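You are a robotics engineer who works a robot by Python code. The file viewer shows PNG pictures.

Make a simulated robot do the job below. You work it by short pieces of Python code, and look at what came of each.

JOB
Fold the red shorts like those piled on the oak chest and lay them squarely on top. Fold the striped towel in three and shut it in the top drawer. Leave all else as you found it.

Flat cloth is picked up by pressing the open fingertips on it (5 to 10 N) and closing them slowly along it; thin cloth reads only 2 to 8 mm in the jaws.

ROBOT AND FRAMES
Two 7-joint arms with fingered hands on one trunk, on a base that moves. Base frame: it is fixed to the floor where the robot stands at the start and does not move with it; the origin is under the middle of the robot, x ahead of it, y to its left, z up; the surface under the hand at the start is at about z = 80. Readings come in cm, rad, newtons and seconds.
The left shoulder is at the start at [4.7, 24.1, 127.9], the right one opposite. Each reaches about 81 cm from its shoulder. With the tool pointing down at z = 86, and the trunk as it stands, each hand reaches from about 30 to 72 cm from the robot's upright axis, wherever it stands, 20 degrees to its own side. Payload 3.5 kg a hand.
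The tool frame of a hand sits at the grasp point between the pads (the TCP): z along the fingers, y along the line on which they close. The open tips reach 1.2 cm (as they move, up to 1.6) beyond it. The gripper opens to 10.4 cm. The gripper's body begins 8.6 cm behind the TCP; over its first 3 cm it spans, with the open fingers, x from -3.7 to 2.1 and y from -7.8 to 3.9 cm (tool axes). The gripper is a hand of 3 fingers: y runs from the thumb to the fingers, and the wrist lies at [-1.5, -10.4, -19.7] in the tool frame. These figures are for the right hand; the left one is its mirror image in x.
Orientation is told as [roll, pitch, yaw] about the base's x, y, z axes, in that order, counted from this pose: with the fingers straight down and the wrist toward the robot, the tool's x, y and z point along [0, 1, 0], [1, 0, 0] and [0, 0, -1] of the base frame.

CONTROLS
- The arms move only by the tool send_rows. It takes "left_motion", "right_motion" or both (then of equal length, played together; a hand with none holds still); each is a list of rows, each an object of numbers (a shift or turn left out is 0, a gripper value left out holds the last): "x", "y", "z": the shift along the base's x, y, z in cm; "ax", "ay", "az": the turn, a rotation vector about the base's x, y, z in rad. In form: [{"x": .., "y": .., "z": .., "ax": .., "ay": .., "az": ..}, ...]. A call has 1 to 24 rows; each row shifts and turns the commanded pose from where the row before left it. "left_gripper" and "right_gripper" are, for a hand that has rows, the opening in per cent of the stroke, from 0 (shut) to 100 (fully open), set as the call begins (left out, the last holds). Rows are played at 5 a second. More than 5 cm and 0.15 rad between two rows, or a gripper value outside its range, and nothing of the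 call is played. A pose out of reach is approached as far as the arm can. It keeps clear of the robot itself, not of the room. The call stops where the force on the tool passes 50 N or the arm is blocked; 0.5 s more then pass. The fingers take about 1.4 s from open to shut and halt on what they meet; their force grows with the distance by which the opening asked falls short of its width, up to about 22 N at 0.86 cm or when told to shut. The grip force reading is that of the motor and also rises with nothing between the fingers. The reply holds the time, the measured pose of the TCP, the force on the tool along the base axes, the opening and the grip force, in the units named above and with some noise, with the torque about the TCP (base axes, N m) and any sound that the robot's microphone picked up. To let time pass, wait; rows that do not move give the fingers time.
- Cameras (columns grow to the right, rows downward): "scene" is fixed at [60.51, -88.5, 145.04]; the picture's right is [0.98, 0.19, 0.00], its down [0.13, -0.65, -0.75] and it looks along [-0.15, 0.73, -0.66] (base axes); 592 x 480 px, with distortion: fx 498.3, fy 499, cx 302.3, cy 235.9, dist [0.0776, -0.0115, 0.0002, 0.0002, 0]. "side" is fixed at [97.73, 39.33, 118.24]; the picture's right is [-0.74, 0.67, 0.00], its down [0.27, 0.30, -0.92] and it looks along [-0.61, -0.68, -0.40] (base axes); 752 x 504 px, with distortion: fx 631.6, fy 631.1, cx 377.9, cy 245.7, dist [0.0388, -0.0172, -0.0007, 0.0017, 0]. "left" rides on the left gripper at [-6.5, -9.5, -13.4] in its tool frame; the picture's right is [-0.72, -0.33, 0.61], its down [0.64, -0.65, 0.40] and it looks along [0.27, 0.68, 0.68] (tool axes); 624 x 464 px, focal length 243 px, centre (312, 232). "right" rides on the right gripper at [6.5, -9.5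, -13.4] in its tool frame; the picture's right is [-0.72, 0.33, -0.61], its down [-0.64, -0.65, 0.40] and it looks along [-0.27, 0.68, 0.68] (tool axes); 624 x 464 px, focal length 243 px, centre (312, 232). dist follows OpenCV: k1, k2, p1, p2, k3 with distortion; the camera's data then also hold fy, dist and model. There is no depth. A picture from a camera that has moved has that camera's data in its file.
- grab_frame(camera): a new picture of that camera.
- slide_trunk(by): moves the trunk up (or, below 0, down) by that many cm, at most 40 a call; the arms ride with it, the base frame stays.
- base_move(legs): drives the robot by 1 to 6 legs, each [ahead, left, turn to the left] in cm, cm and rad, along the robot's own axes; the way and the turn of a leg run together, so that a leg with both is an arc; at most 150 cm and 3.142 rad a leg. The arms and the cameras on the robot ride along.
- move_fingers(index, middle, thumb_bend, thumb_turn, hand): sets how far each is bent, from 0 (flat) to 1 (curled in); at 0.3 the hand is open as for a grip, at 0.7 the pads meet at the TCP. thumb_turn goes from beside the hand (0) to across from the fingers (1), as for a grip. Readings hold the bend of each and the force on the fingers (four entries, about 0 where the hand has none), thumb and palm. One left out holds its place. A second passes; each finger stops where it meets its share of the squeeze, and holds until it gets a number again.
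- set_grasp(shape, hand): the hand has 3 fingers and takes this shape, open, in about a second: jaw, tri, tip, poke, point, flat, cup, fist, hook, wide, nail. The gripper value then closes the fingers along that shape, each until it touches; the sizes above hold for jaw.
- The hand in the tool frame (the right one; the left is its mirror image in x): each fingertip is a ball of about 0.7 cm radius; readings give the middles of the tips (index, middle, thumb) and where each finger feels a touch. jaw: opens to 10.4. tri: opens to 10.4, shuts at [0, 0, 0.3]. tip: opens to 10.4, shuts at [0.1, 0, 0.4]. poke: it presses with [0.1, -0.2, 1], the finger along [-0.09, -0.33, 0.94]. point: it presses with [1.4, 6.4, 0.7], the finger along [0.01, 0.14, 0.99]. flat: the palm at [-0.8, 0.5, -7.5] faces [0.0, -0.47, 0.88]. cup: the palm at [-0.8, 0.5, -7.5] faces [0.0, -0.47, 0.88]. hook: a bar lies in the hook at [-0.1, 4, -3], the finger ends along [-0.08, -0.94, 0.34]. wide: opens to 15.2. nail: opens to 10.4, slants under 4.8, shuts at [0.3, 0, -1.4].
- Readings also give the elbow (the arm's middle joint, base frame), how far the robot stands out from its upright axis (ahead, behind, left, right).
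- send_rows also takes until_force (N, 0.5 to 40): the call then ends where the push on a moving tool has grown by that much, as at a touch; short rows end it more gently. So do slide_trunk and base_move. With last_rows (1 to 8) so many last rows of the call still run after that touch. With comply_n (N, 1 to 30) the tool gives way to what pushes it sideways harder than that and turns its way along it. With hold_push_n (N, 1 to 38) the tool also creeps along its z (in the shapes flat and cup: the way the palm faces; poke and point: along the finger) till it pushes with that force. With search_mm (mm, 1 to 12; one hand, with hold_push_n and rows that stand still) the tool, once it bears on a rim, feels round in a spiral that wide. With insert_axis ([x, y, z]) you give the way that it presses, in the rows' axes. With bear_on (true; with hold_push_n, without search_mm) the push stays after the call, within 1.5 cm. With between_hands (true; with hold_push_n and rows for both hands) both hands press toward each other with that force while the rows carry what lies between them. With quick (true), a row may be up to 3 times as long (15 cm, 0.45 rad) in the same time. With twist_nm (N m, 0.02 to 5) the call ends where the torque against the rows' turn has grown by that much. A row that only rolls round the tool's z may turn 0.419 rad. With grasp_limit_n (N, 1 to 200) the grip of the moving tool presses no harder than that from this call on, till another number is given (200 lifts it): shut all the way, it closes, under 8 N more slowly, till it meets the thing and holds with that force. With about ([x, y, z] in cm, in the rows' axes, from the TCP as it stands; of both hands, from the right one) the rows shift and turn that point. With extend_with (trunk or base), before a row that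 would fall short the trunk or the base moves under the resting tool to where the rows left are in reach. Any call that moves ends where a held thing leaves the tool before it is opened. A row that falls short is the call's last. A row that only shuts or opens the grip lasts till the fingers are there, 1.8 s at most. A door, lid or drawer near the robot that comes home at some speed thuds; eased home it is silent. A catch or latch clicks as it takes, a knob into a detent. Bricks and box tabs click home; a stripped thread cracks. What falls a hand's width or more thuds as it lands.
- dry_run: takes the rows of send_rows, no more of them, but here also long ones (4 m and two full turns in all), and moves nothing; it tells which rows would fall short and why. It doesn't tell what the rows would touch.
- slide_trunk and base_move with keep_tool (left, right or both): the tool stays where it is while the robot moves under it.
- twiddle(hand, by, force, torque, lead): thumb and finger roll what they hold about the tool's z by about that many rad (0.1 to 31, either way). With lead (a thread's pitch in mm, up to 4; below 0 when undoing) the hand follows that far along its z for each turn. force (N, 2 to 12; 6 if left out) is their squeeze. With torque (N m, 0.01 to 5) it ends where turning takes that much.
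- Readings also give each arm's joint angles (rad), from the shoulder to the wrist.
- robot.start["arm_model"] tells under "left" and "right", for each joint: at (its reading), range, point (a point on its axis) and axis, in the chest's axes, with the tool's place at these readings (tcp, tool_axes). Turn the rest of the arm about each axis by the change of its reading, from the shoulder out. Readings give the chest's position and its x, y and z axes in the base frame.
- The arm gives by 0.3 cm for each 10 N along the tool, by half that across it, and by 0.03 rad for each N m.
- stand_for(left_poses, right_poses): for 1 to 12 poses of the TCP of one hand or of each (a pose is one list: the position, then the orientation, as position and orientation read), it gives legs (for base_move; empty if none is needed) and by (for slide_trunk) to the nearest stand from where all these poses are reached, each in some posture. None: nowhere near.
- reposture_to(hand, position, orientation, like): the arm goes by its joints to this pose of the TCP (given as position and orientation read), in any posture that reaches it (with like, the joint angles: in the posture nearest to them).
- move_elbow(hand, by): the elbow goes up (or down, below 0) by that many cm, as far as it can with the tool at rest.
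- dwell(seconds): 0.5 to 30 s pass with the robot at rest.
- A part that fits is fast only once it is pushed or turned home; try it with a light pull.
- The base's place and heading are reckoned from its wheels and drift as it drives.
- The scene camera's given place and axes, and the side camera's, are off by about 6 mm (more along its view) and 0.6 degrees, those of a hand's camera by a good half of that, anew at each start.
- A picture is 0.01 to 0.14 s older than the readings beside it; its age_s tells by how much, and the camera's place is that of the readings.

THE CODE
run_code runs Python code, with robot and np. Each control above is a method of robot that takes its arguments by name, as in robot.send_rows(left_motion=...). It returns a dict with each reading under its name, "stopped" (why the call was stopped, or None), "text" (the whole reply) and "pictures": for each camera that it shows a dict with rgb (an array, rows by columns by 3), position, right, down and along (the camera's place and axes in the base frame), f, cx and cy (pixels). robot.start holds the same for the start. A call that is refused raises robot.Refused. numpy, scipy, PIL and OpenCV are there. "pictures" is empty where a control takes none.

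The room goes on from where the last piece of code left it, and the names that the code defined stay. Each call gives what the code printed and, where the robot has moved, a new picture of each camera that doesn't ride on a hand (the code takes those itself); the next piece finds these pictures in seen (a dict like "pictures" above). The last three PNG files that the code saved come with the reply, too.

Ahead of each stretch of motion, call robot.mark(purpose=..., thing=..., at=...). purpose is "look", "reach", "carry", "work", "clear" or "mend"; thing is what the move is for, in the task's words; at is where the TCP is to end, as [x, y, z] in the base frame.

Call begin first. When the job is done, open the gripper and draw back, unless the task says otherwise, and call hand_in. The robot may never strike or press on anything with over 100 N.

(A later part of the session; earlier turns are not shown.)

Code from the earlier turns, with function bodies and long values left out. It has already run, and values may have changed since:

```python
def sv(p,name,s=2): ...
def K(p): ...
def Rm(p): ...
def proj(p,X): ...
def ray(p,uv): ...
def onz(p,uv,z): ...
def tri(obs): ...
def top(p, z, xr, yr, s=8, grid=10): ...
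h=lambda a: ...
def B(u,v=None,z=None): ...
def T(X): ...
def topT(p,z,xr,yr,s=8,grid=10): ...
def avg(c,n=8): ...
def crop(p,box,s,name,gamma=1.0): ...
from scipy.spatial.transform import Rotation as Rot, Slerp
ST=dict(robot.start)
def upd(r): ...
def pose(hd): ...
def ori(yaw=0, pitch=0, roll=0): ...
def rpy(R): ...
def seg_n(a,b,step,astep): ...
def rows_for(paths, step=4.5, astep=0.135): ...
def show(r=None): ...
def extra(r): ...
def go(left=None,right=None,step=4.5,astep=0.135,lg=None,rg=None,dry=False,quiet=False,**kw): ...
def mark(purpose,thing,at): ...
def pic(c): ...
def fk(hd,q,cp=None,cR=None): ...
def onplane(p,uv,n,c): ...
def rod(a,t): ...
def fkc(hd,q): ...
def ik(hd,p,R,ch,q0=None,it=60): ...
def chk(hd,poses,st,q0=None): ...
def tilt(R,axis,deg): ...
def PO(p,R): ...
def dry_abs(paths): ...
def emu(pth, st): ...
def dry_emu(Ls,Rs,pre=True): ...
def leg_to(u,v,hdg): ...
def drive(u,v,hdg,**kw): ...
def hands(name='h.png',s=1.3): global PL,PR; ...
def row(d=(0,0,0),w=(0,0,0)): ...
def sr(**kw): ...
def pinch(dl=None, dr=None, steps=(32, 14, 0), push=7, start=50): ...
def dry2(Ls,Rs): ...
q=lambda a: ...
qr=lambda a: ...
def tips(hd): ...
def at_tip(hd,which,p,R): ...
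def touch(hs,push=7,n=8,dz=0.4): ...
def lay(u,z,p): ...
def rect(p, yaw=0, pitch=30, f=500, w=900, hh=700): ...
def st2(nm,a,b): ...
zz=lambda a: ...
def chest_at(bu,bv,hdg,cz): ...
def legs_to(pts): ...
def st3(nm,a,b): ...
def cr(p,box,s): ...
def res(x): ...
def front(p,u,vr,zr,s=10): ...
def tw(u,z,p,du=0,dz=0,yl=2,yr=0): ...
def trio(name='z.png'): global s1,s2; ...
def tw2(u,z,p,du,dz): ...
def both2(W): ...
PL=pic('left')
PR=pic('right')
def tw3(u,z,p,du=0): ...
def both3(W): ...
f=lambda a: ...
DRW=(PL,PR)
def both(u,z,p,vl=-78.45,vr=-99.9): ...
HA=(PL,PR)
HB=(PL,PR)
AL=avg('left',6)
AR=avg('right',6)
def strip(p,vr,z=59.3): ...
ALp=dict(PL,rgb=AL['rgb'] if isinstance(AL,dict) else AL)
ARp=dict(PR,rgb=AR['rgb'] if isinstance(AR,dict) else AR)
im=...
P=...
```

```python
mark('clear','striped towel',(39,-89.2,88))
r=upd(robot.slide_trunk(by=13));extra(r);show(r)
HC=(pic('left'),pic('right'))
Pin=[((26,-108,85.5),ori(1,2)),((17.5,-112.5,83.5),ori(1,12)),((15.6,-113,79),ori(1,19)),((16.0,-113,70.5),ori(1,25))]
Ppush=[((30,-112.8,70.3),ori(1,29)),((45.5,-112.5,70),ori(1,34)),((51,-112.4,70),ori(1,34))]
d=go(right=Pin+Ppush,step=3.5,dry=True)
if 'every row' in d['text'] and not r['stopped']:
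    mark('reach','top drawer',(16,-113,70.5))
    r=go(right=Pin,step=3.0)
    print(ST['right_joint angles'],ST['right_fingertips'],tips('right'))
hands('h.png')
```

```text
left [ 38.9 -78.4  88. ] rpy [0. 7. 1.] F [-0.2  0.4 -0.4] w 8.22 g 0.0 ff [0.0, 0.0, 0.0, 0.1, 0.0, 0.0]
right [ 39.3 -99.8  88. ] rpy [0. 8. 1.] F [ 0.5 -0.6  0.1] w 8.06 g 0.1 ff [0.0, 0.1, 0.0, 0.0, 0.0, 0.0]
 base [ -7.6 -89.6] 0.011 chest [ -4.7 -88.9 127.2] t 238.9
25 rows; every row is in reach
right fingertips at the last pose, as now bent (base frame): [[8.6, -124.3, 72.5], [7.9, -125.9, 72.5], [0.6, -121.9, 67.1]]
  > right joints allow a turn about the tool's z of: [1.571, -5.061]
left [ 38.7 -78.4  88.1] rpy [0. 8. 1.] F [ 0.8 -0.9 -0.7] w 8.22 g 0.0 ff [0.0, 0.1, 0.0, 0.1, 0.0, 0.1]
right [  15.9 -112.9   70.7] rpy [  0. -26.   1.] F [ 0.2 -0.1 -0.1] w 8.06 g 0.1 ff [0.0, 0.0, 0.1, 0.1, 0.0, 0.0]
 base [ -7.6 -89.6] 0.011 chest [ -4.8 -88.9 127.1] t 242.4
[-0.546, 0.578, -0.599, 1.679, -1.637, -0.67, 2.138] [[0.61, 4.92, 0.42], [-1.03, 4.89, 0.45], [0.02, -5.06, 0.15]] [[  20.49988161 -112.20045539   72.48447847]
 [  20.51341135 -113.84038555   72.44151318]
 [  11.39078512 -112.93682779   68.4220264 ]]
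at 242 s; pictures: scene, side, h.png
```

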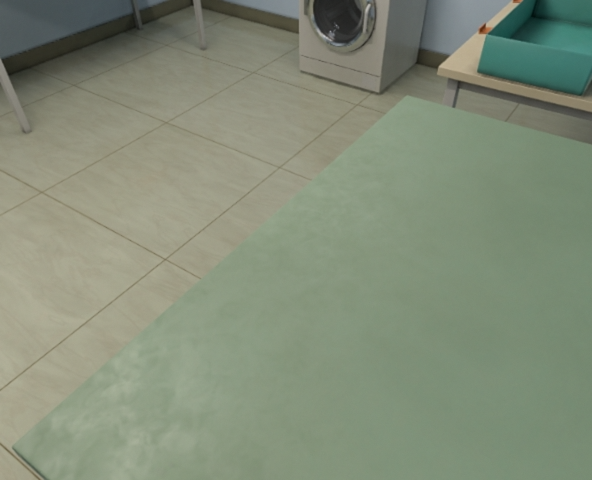

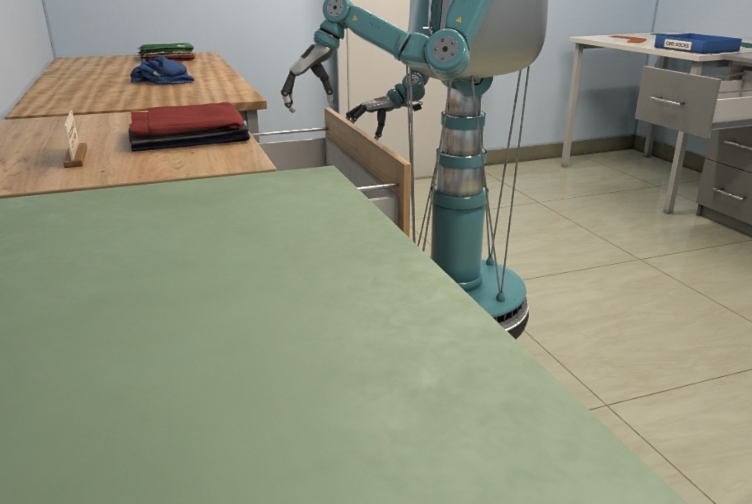

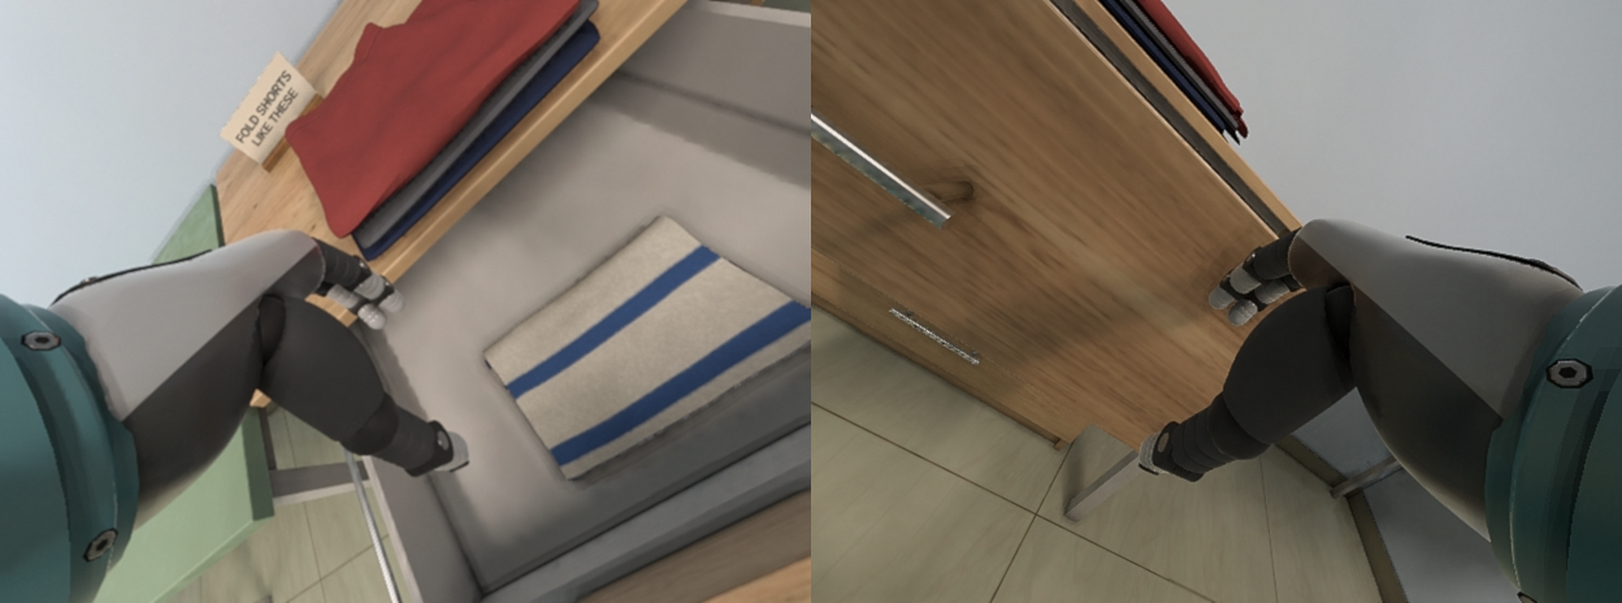

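```python
us=np.cumsum([0.8,0.7,0.6,0.6,0.9,1.3,1.7,2,2,2,2,2,2,2,2,2,1.8,1.4,1.0,0.7,0.5])+15.9
path=[((u,-112.9+0.017*(u-16),max(69.2,70.7-0.6*(i+1))),ori(1,26+2*(u-16)/30)) for i,u in enumerate(us)]
print(us[-1])
d=go(right=[path[2],path[10],path[-1],((51.5,-112.3,69.2),ori(1,28))],step=3,dry=True)
if 'every row' in d['text']:
    p0,R0_=pose('right');rows=[]
    for p,R in path:
        dp=B(p)-p0;w=Rot.from_matrix(R@R0_.T).as_rotvec()
        rows.append(dict(x=float(dp[0]),y=float(dp[1]),z=float(dp[2]),ax=float(w[0]),ay=float(w[1]),az=float(w[2])));p0,R0_=B(p),R
    mark('work','top drawer',(49.7,-112.3,69.2))
    r=sr(right_motion=rows)
    print(ST['right_joint angles'],ST['right_fingertips'],tips('right').round(1))
hands('h.png')
a=topT(PL,78,(35,70),(-125,-55),14,5);sv(a,'t.png',1)
```

```text
45.9
14 rows; every row is in reach
right fingertips at the last pose, as now bent (base frame): [[9.4, -124.7, 70.9], [8.8, -126.3, 70.9], [0.9, -122.0, 66.5]]
  > right_touch: [-, [-1.13, 6.48, -0.66], -]
  > right joints allow a turn about the tool's z of: [2.094, -0.873]
left [ 38.7 -78.4  88.1] rpy [0. 8. 1.] F [-0.5  0.4 -0.2] w 8.22 g 0.1 ff [0.0, 0.0, 0.0, 0.0, 0.1, 0.1]
right [  45.7 -112.4   68.9] rpy [  0. -28.   1.] F [-4.4  0.4 -0.5] w 8.01 g 0.1 ff [0.1, 4.5, 0.0, 0.1, 0.0, 0.0]
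 base [ -7.6 -89.6] 0.011 chest [ -4.6 -88.9 127.1] t 247.0
[0.284, 0.293, -0.572, 0.944, -1.513, -0.286, 2.08] [[0.61, 4.92, 0.42], [-1.03, 4.89, 0.45], [0.02, -5.06, 0.15]] [[  50.2 -111.7   70.8]
 [  50.2 -113.3   70.8]
 [  41.2 -112.4   66.5]]
at 247 s; pictures: scene, side, h.png, t.png
```

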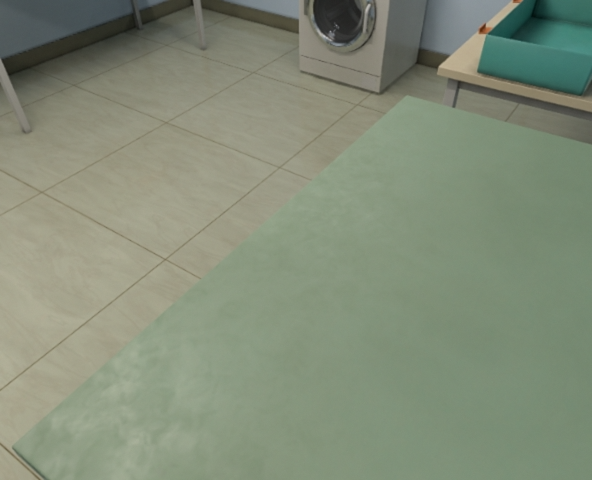

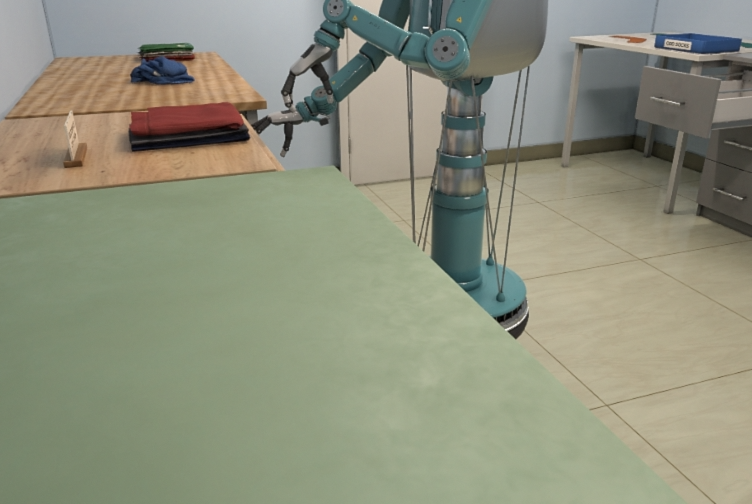

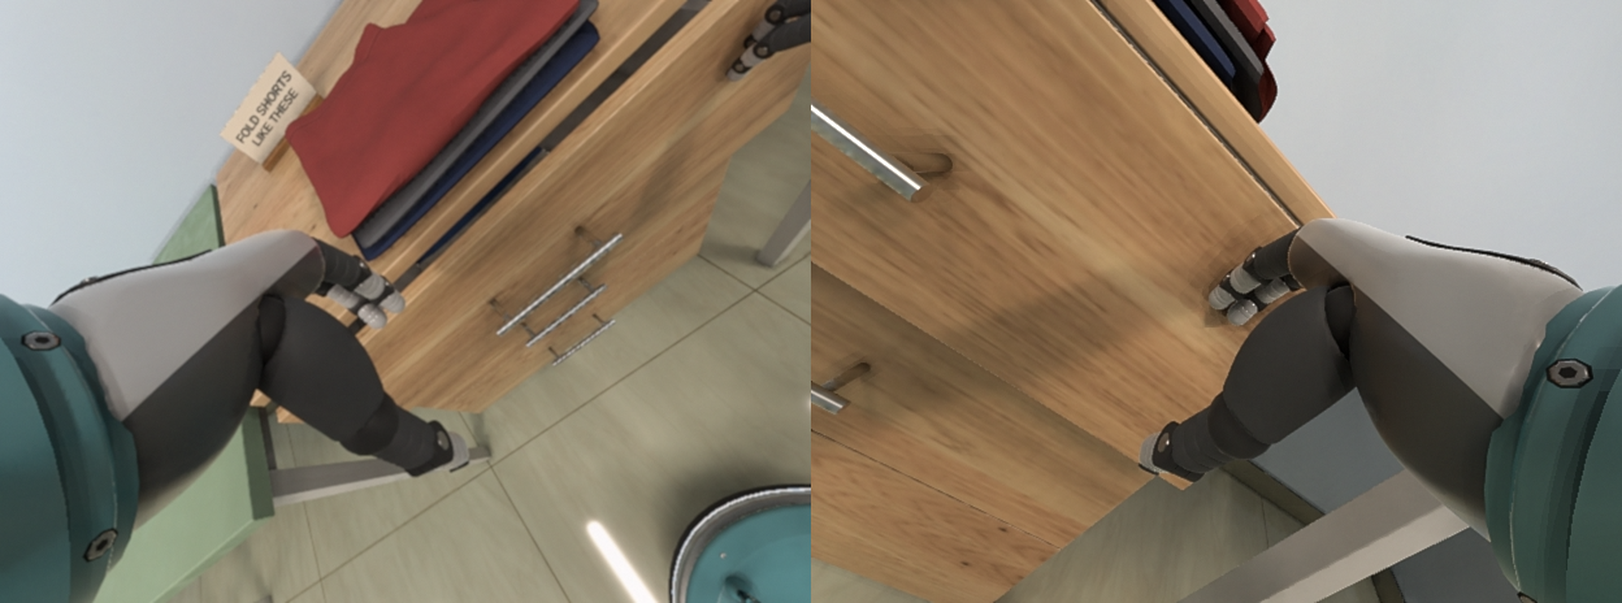

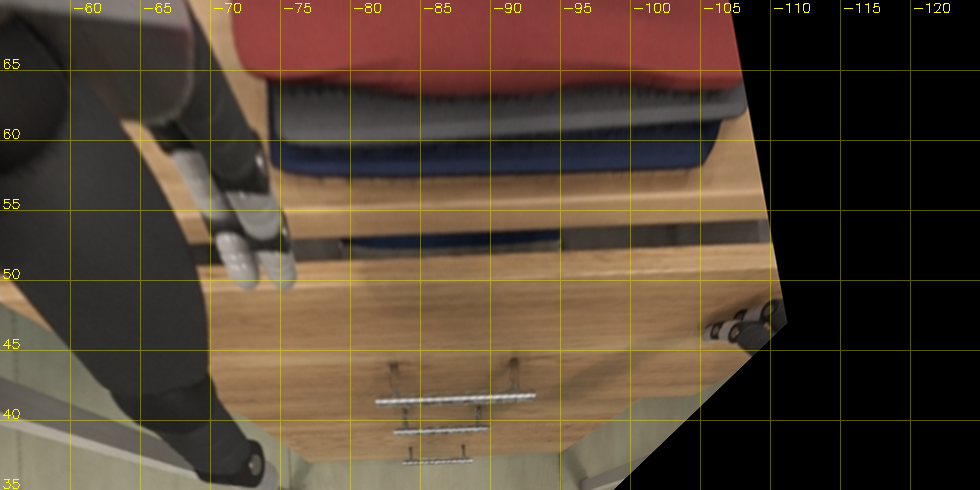

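```python
rows=[row((0.45,0.008,0))]*5+[row((0.3,0.005,0))]*11
d=robot.dry_run(right_motion=rows);print(d['text'].split('\n')[0])
r=sr(right_motion=rows,until_force=7)
print(ST['right_joint angles'],tips('right').round(1))
hands('h.png')
a=topT(PL,78,(35,70),(-125,-55),14,5);sv(a,'t.png',1)
```

```text
every row is in reach
  > right_touch: [-, [-1.14, 6.43, -0.76], -]
  > right joints allow a turn about the tool's z of: [1.047, -0.349]
  > heard: click
  > stopped in row 14 (right hand): the force on the tool changed by as much as was asked; the commanded pose now lies on the row's line, as far along as the tool got
STOPPED: stopped in row 14 (right hand): the force on the tool changed by as much as was asked; the commanded pose now lies on the row's line, as far along as the tool got
left [ 38.7 -78.4  88.1] rpy [0. 8. 1.] F [-0.6 -0.1 -0.8] w 8.22 g 0.1 ff [0.0, 0.1, 0.0, 0.1, 0.0, 0.1]
right [  50.  -112.5   68.9] rpy [  0. -28.   1.] F [-4.6 -0.2  0.8] w 7.94 g 0.1 ff [0.1, 4.7, 0.0, 0.1, 0.0, 0.0]
 base [ -7.6 -89.7] 0.011 chest [ -4.6 -88.9 127.1] t 250.3
[0.501, 0.248, -0.756, 0.641, -1.717, -0.319, 2.457] [[  54.4 -111.8   70.8]
 [  54.4 -113.6   70.8]
 [  45.6 -112.6   66.4]]
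at 250 s; pictures: scene, side, h.png, t.png
```

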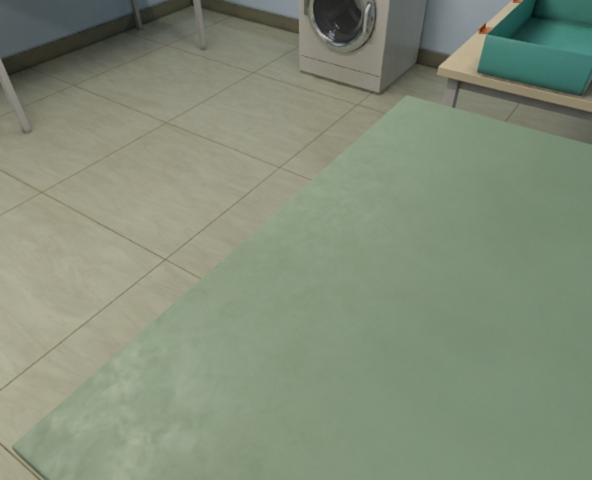

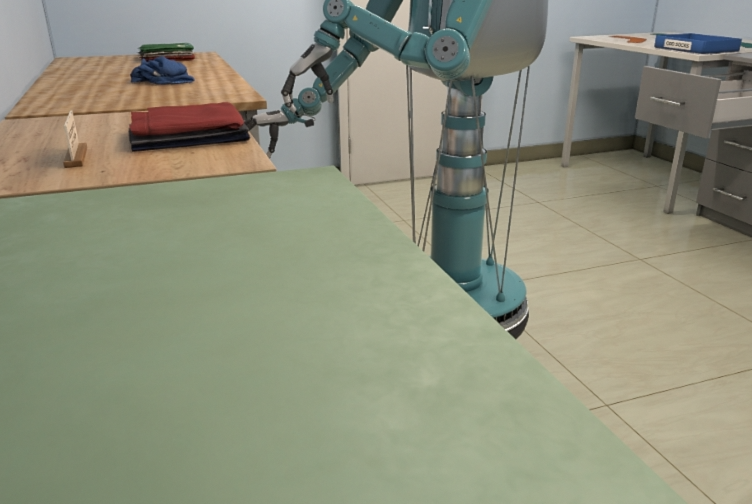

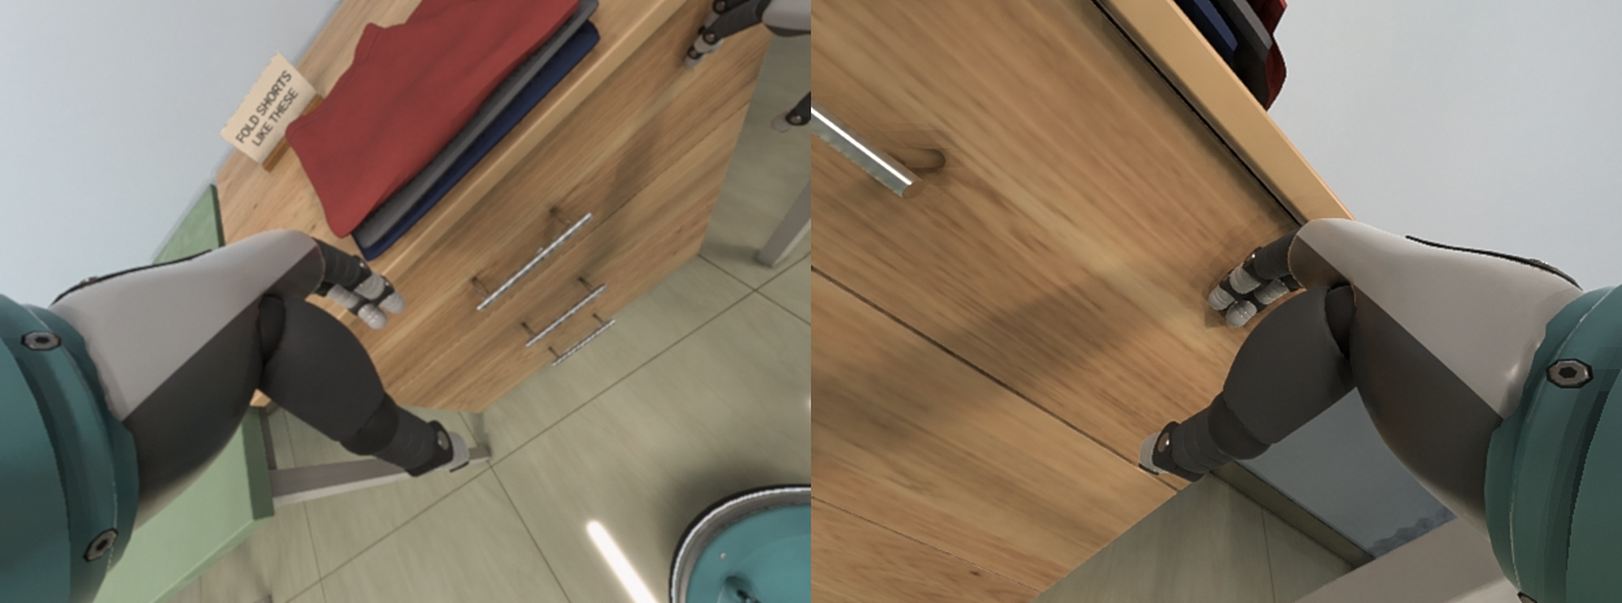

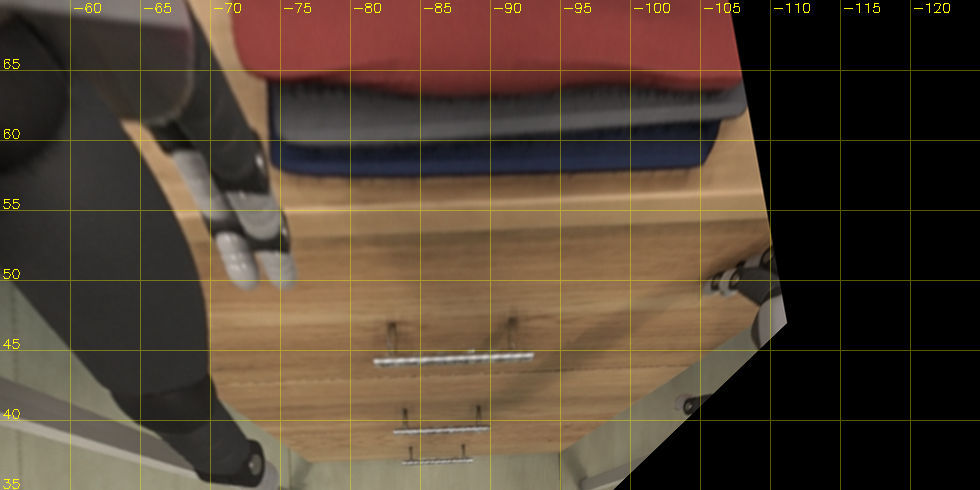

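```python
P=[((46,-112.5,69.3),ori(1,24)),((40,-111,73),ori(1,14)),((35,-108,84),ori(1,0))]
d=go(right=P,step=3,dry=True)
if 'every row' in d['text']:
    mark('clear','top drawer',(35,-108,84))
    r=go(right=P,step=3)
hands('h.png')
A=avg('side',6);crop(A,(40,60,340,210),5,'z.png',0.8)
a=topT(HC[0],86,(48,90),(-115,-68),14,5);b=topT(DRW[0],86,(48,90),(-115,-68),14,5);sv(np.hstack([a,b]),'t.png',1)
```

```text
10 rows; every row is in reach
right fingertips at the last pose, as now bent (base frame): [[-3.8, -114.4, 83.6], [-4.5, -115.9, 83.6], [-13.1, -111.4, 83.9]]
  > right joints allow a turn about the tool's z of: [1.571, -4.014]
left [ 38.7 -78.4  88.1] rpy [0. 8. 1.] F [-0.4  0.4  0. ] w 8.22 g 0.1 ff [0.0, 0.0, 0.0, 0.1, 0.0, 0.1]
right [  35.3 -107.9   84. ] rpy [0. 0. 1.] F [-0.3 -0.   0. ] w 8.03 g 0.0 ff [0.0, 0.0, 0.0, 0.1, 0.1, 0.0]
 base [ -7.6 -89.6] 0.011 chest [ -4.6 -88.9 127.2] t 252.8
at 253 s; pictures: scene, side, h.png, z.png, t.png
```

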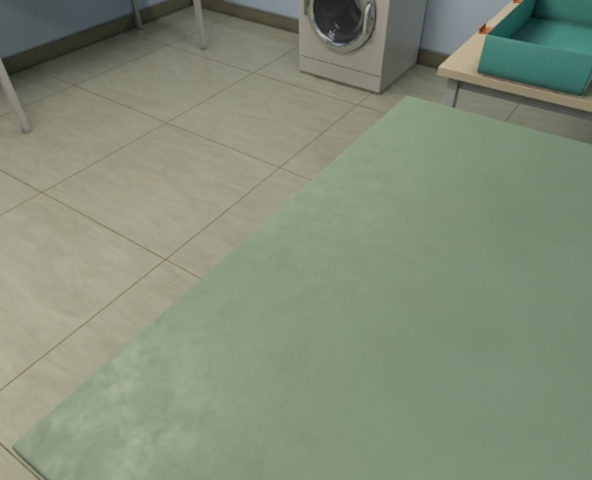

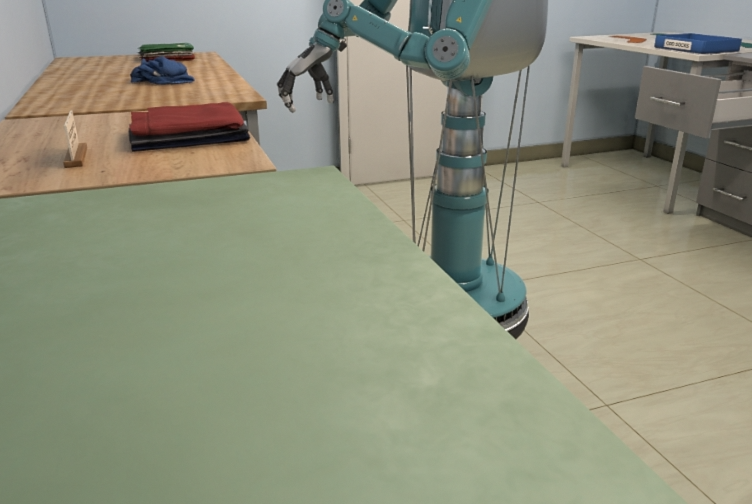

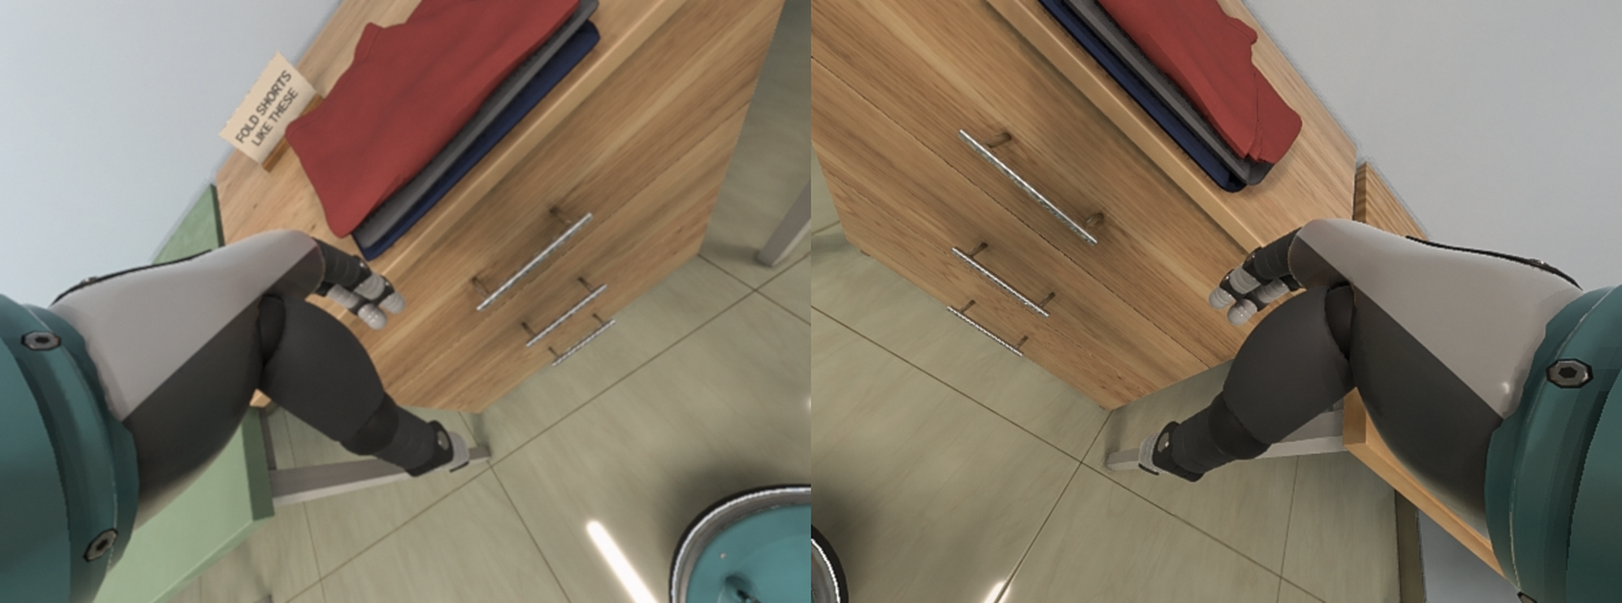

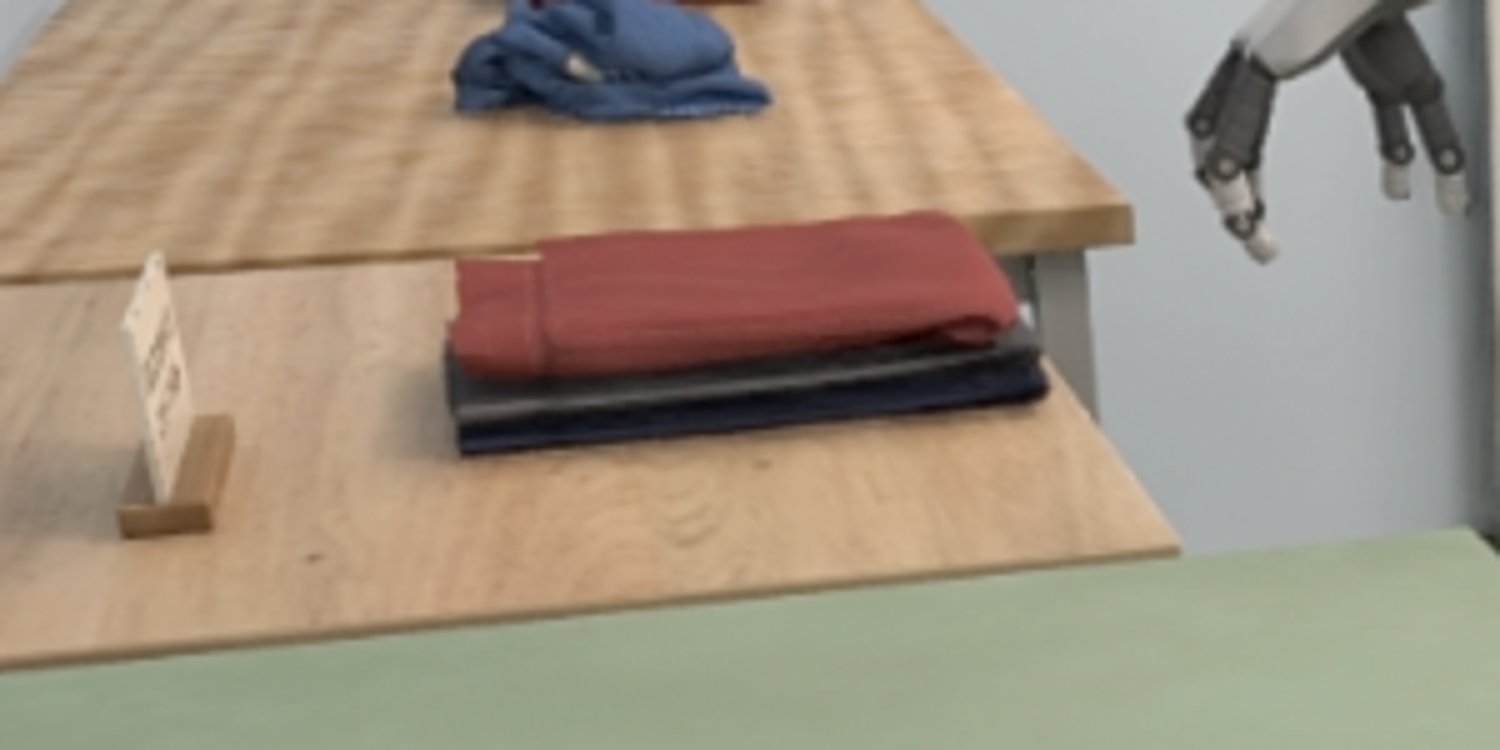

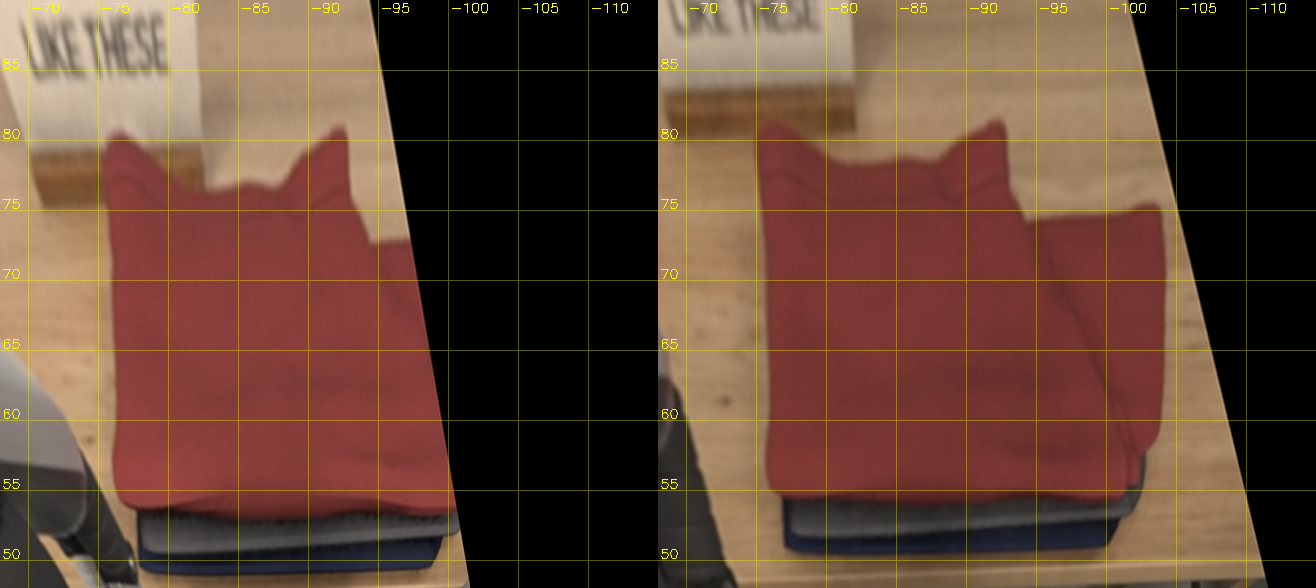

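Request:
hand_in()

```text
Handed in.
```

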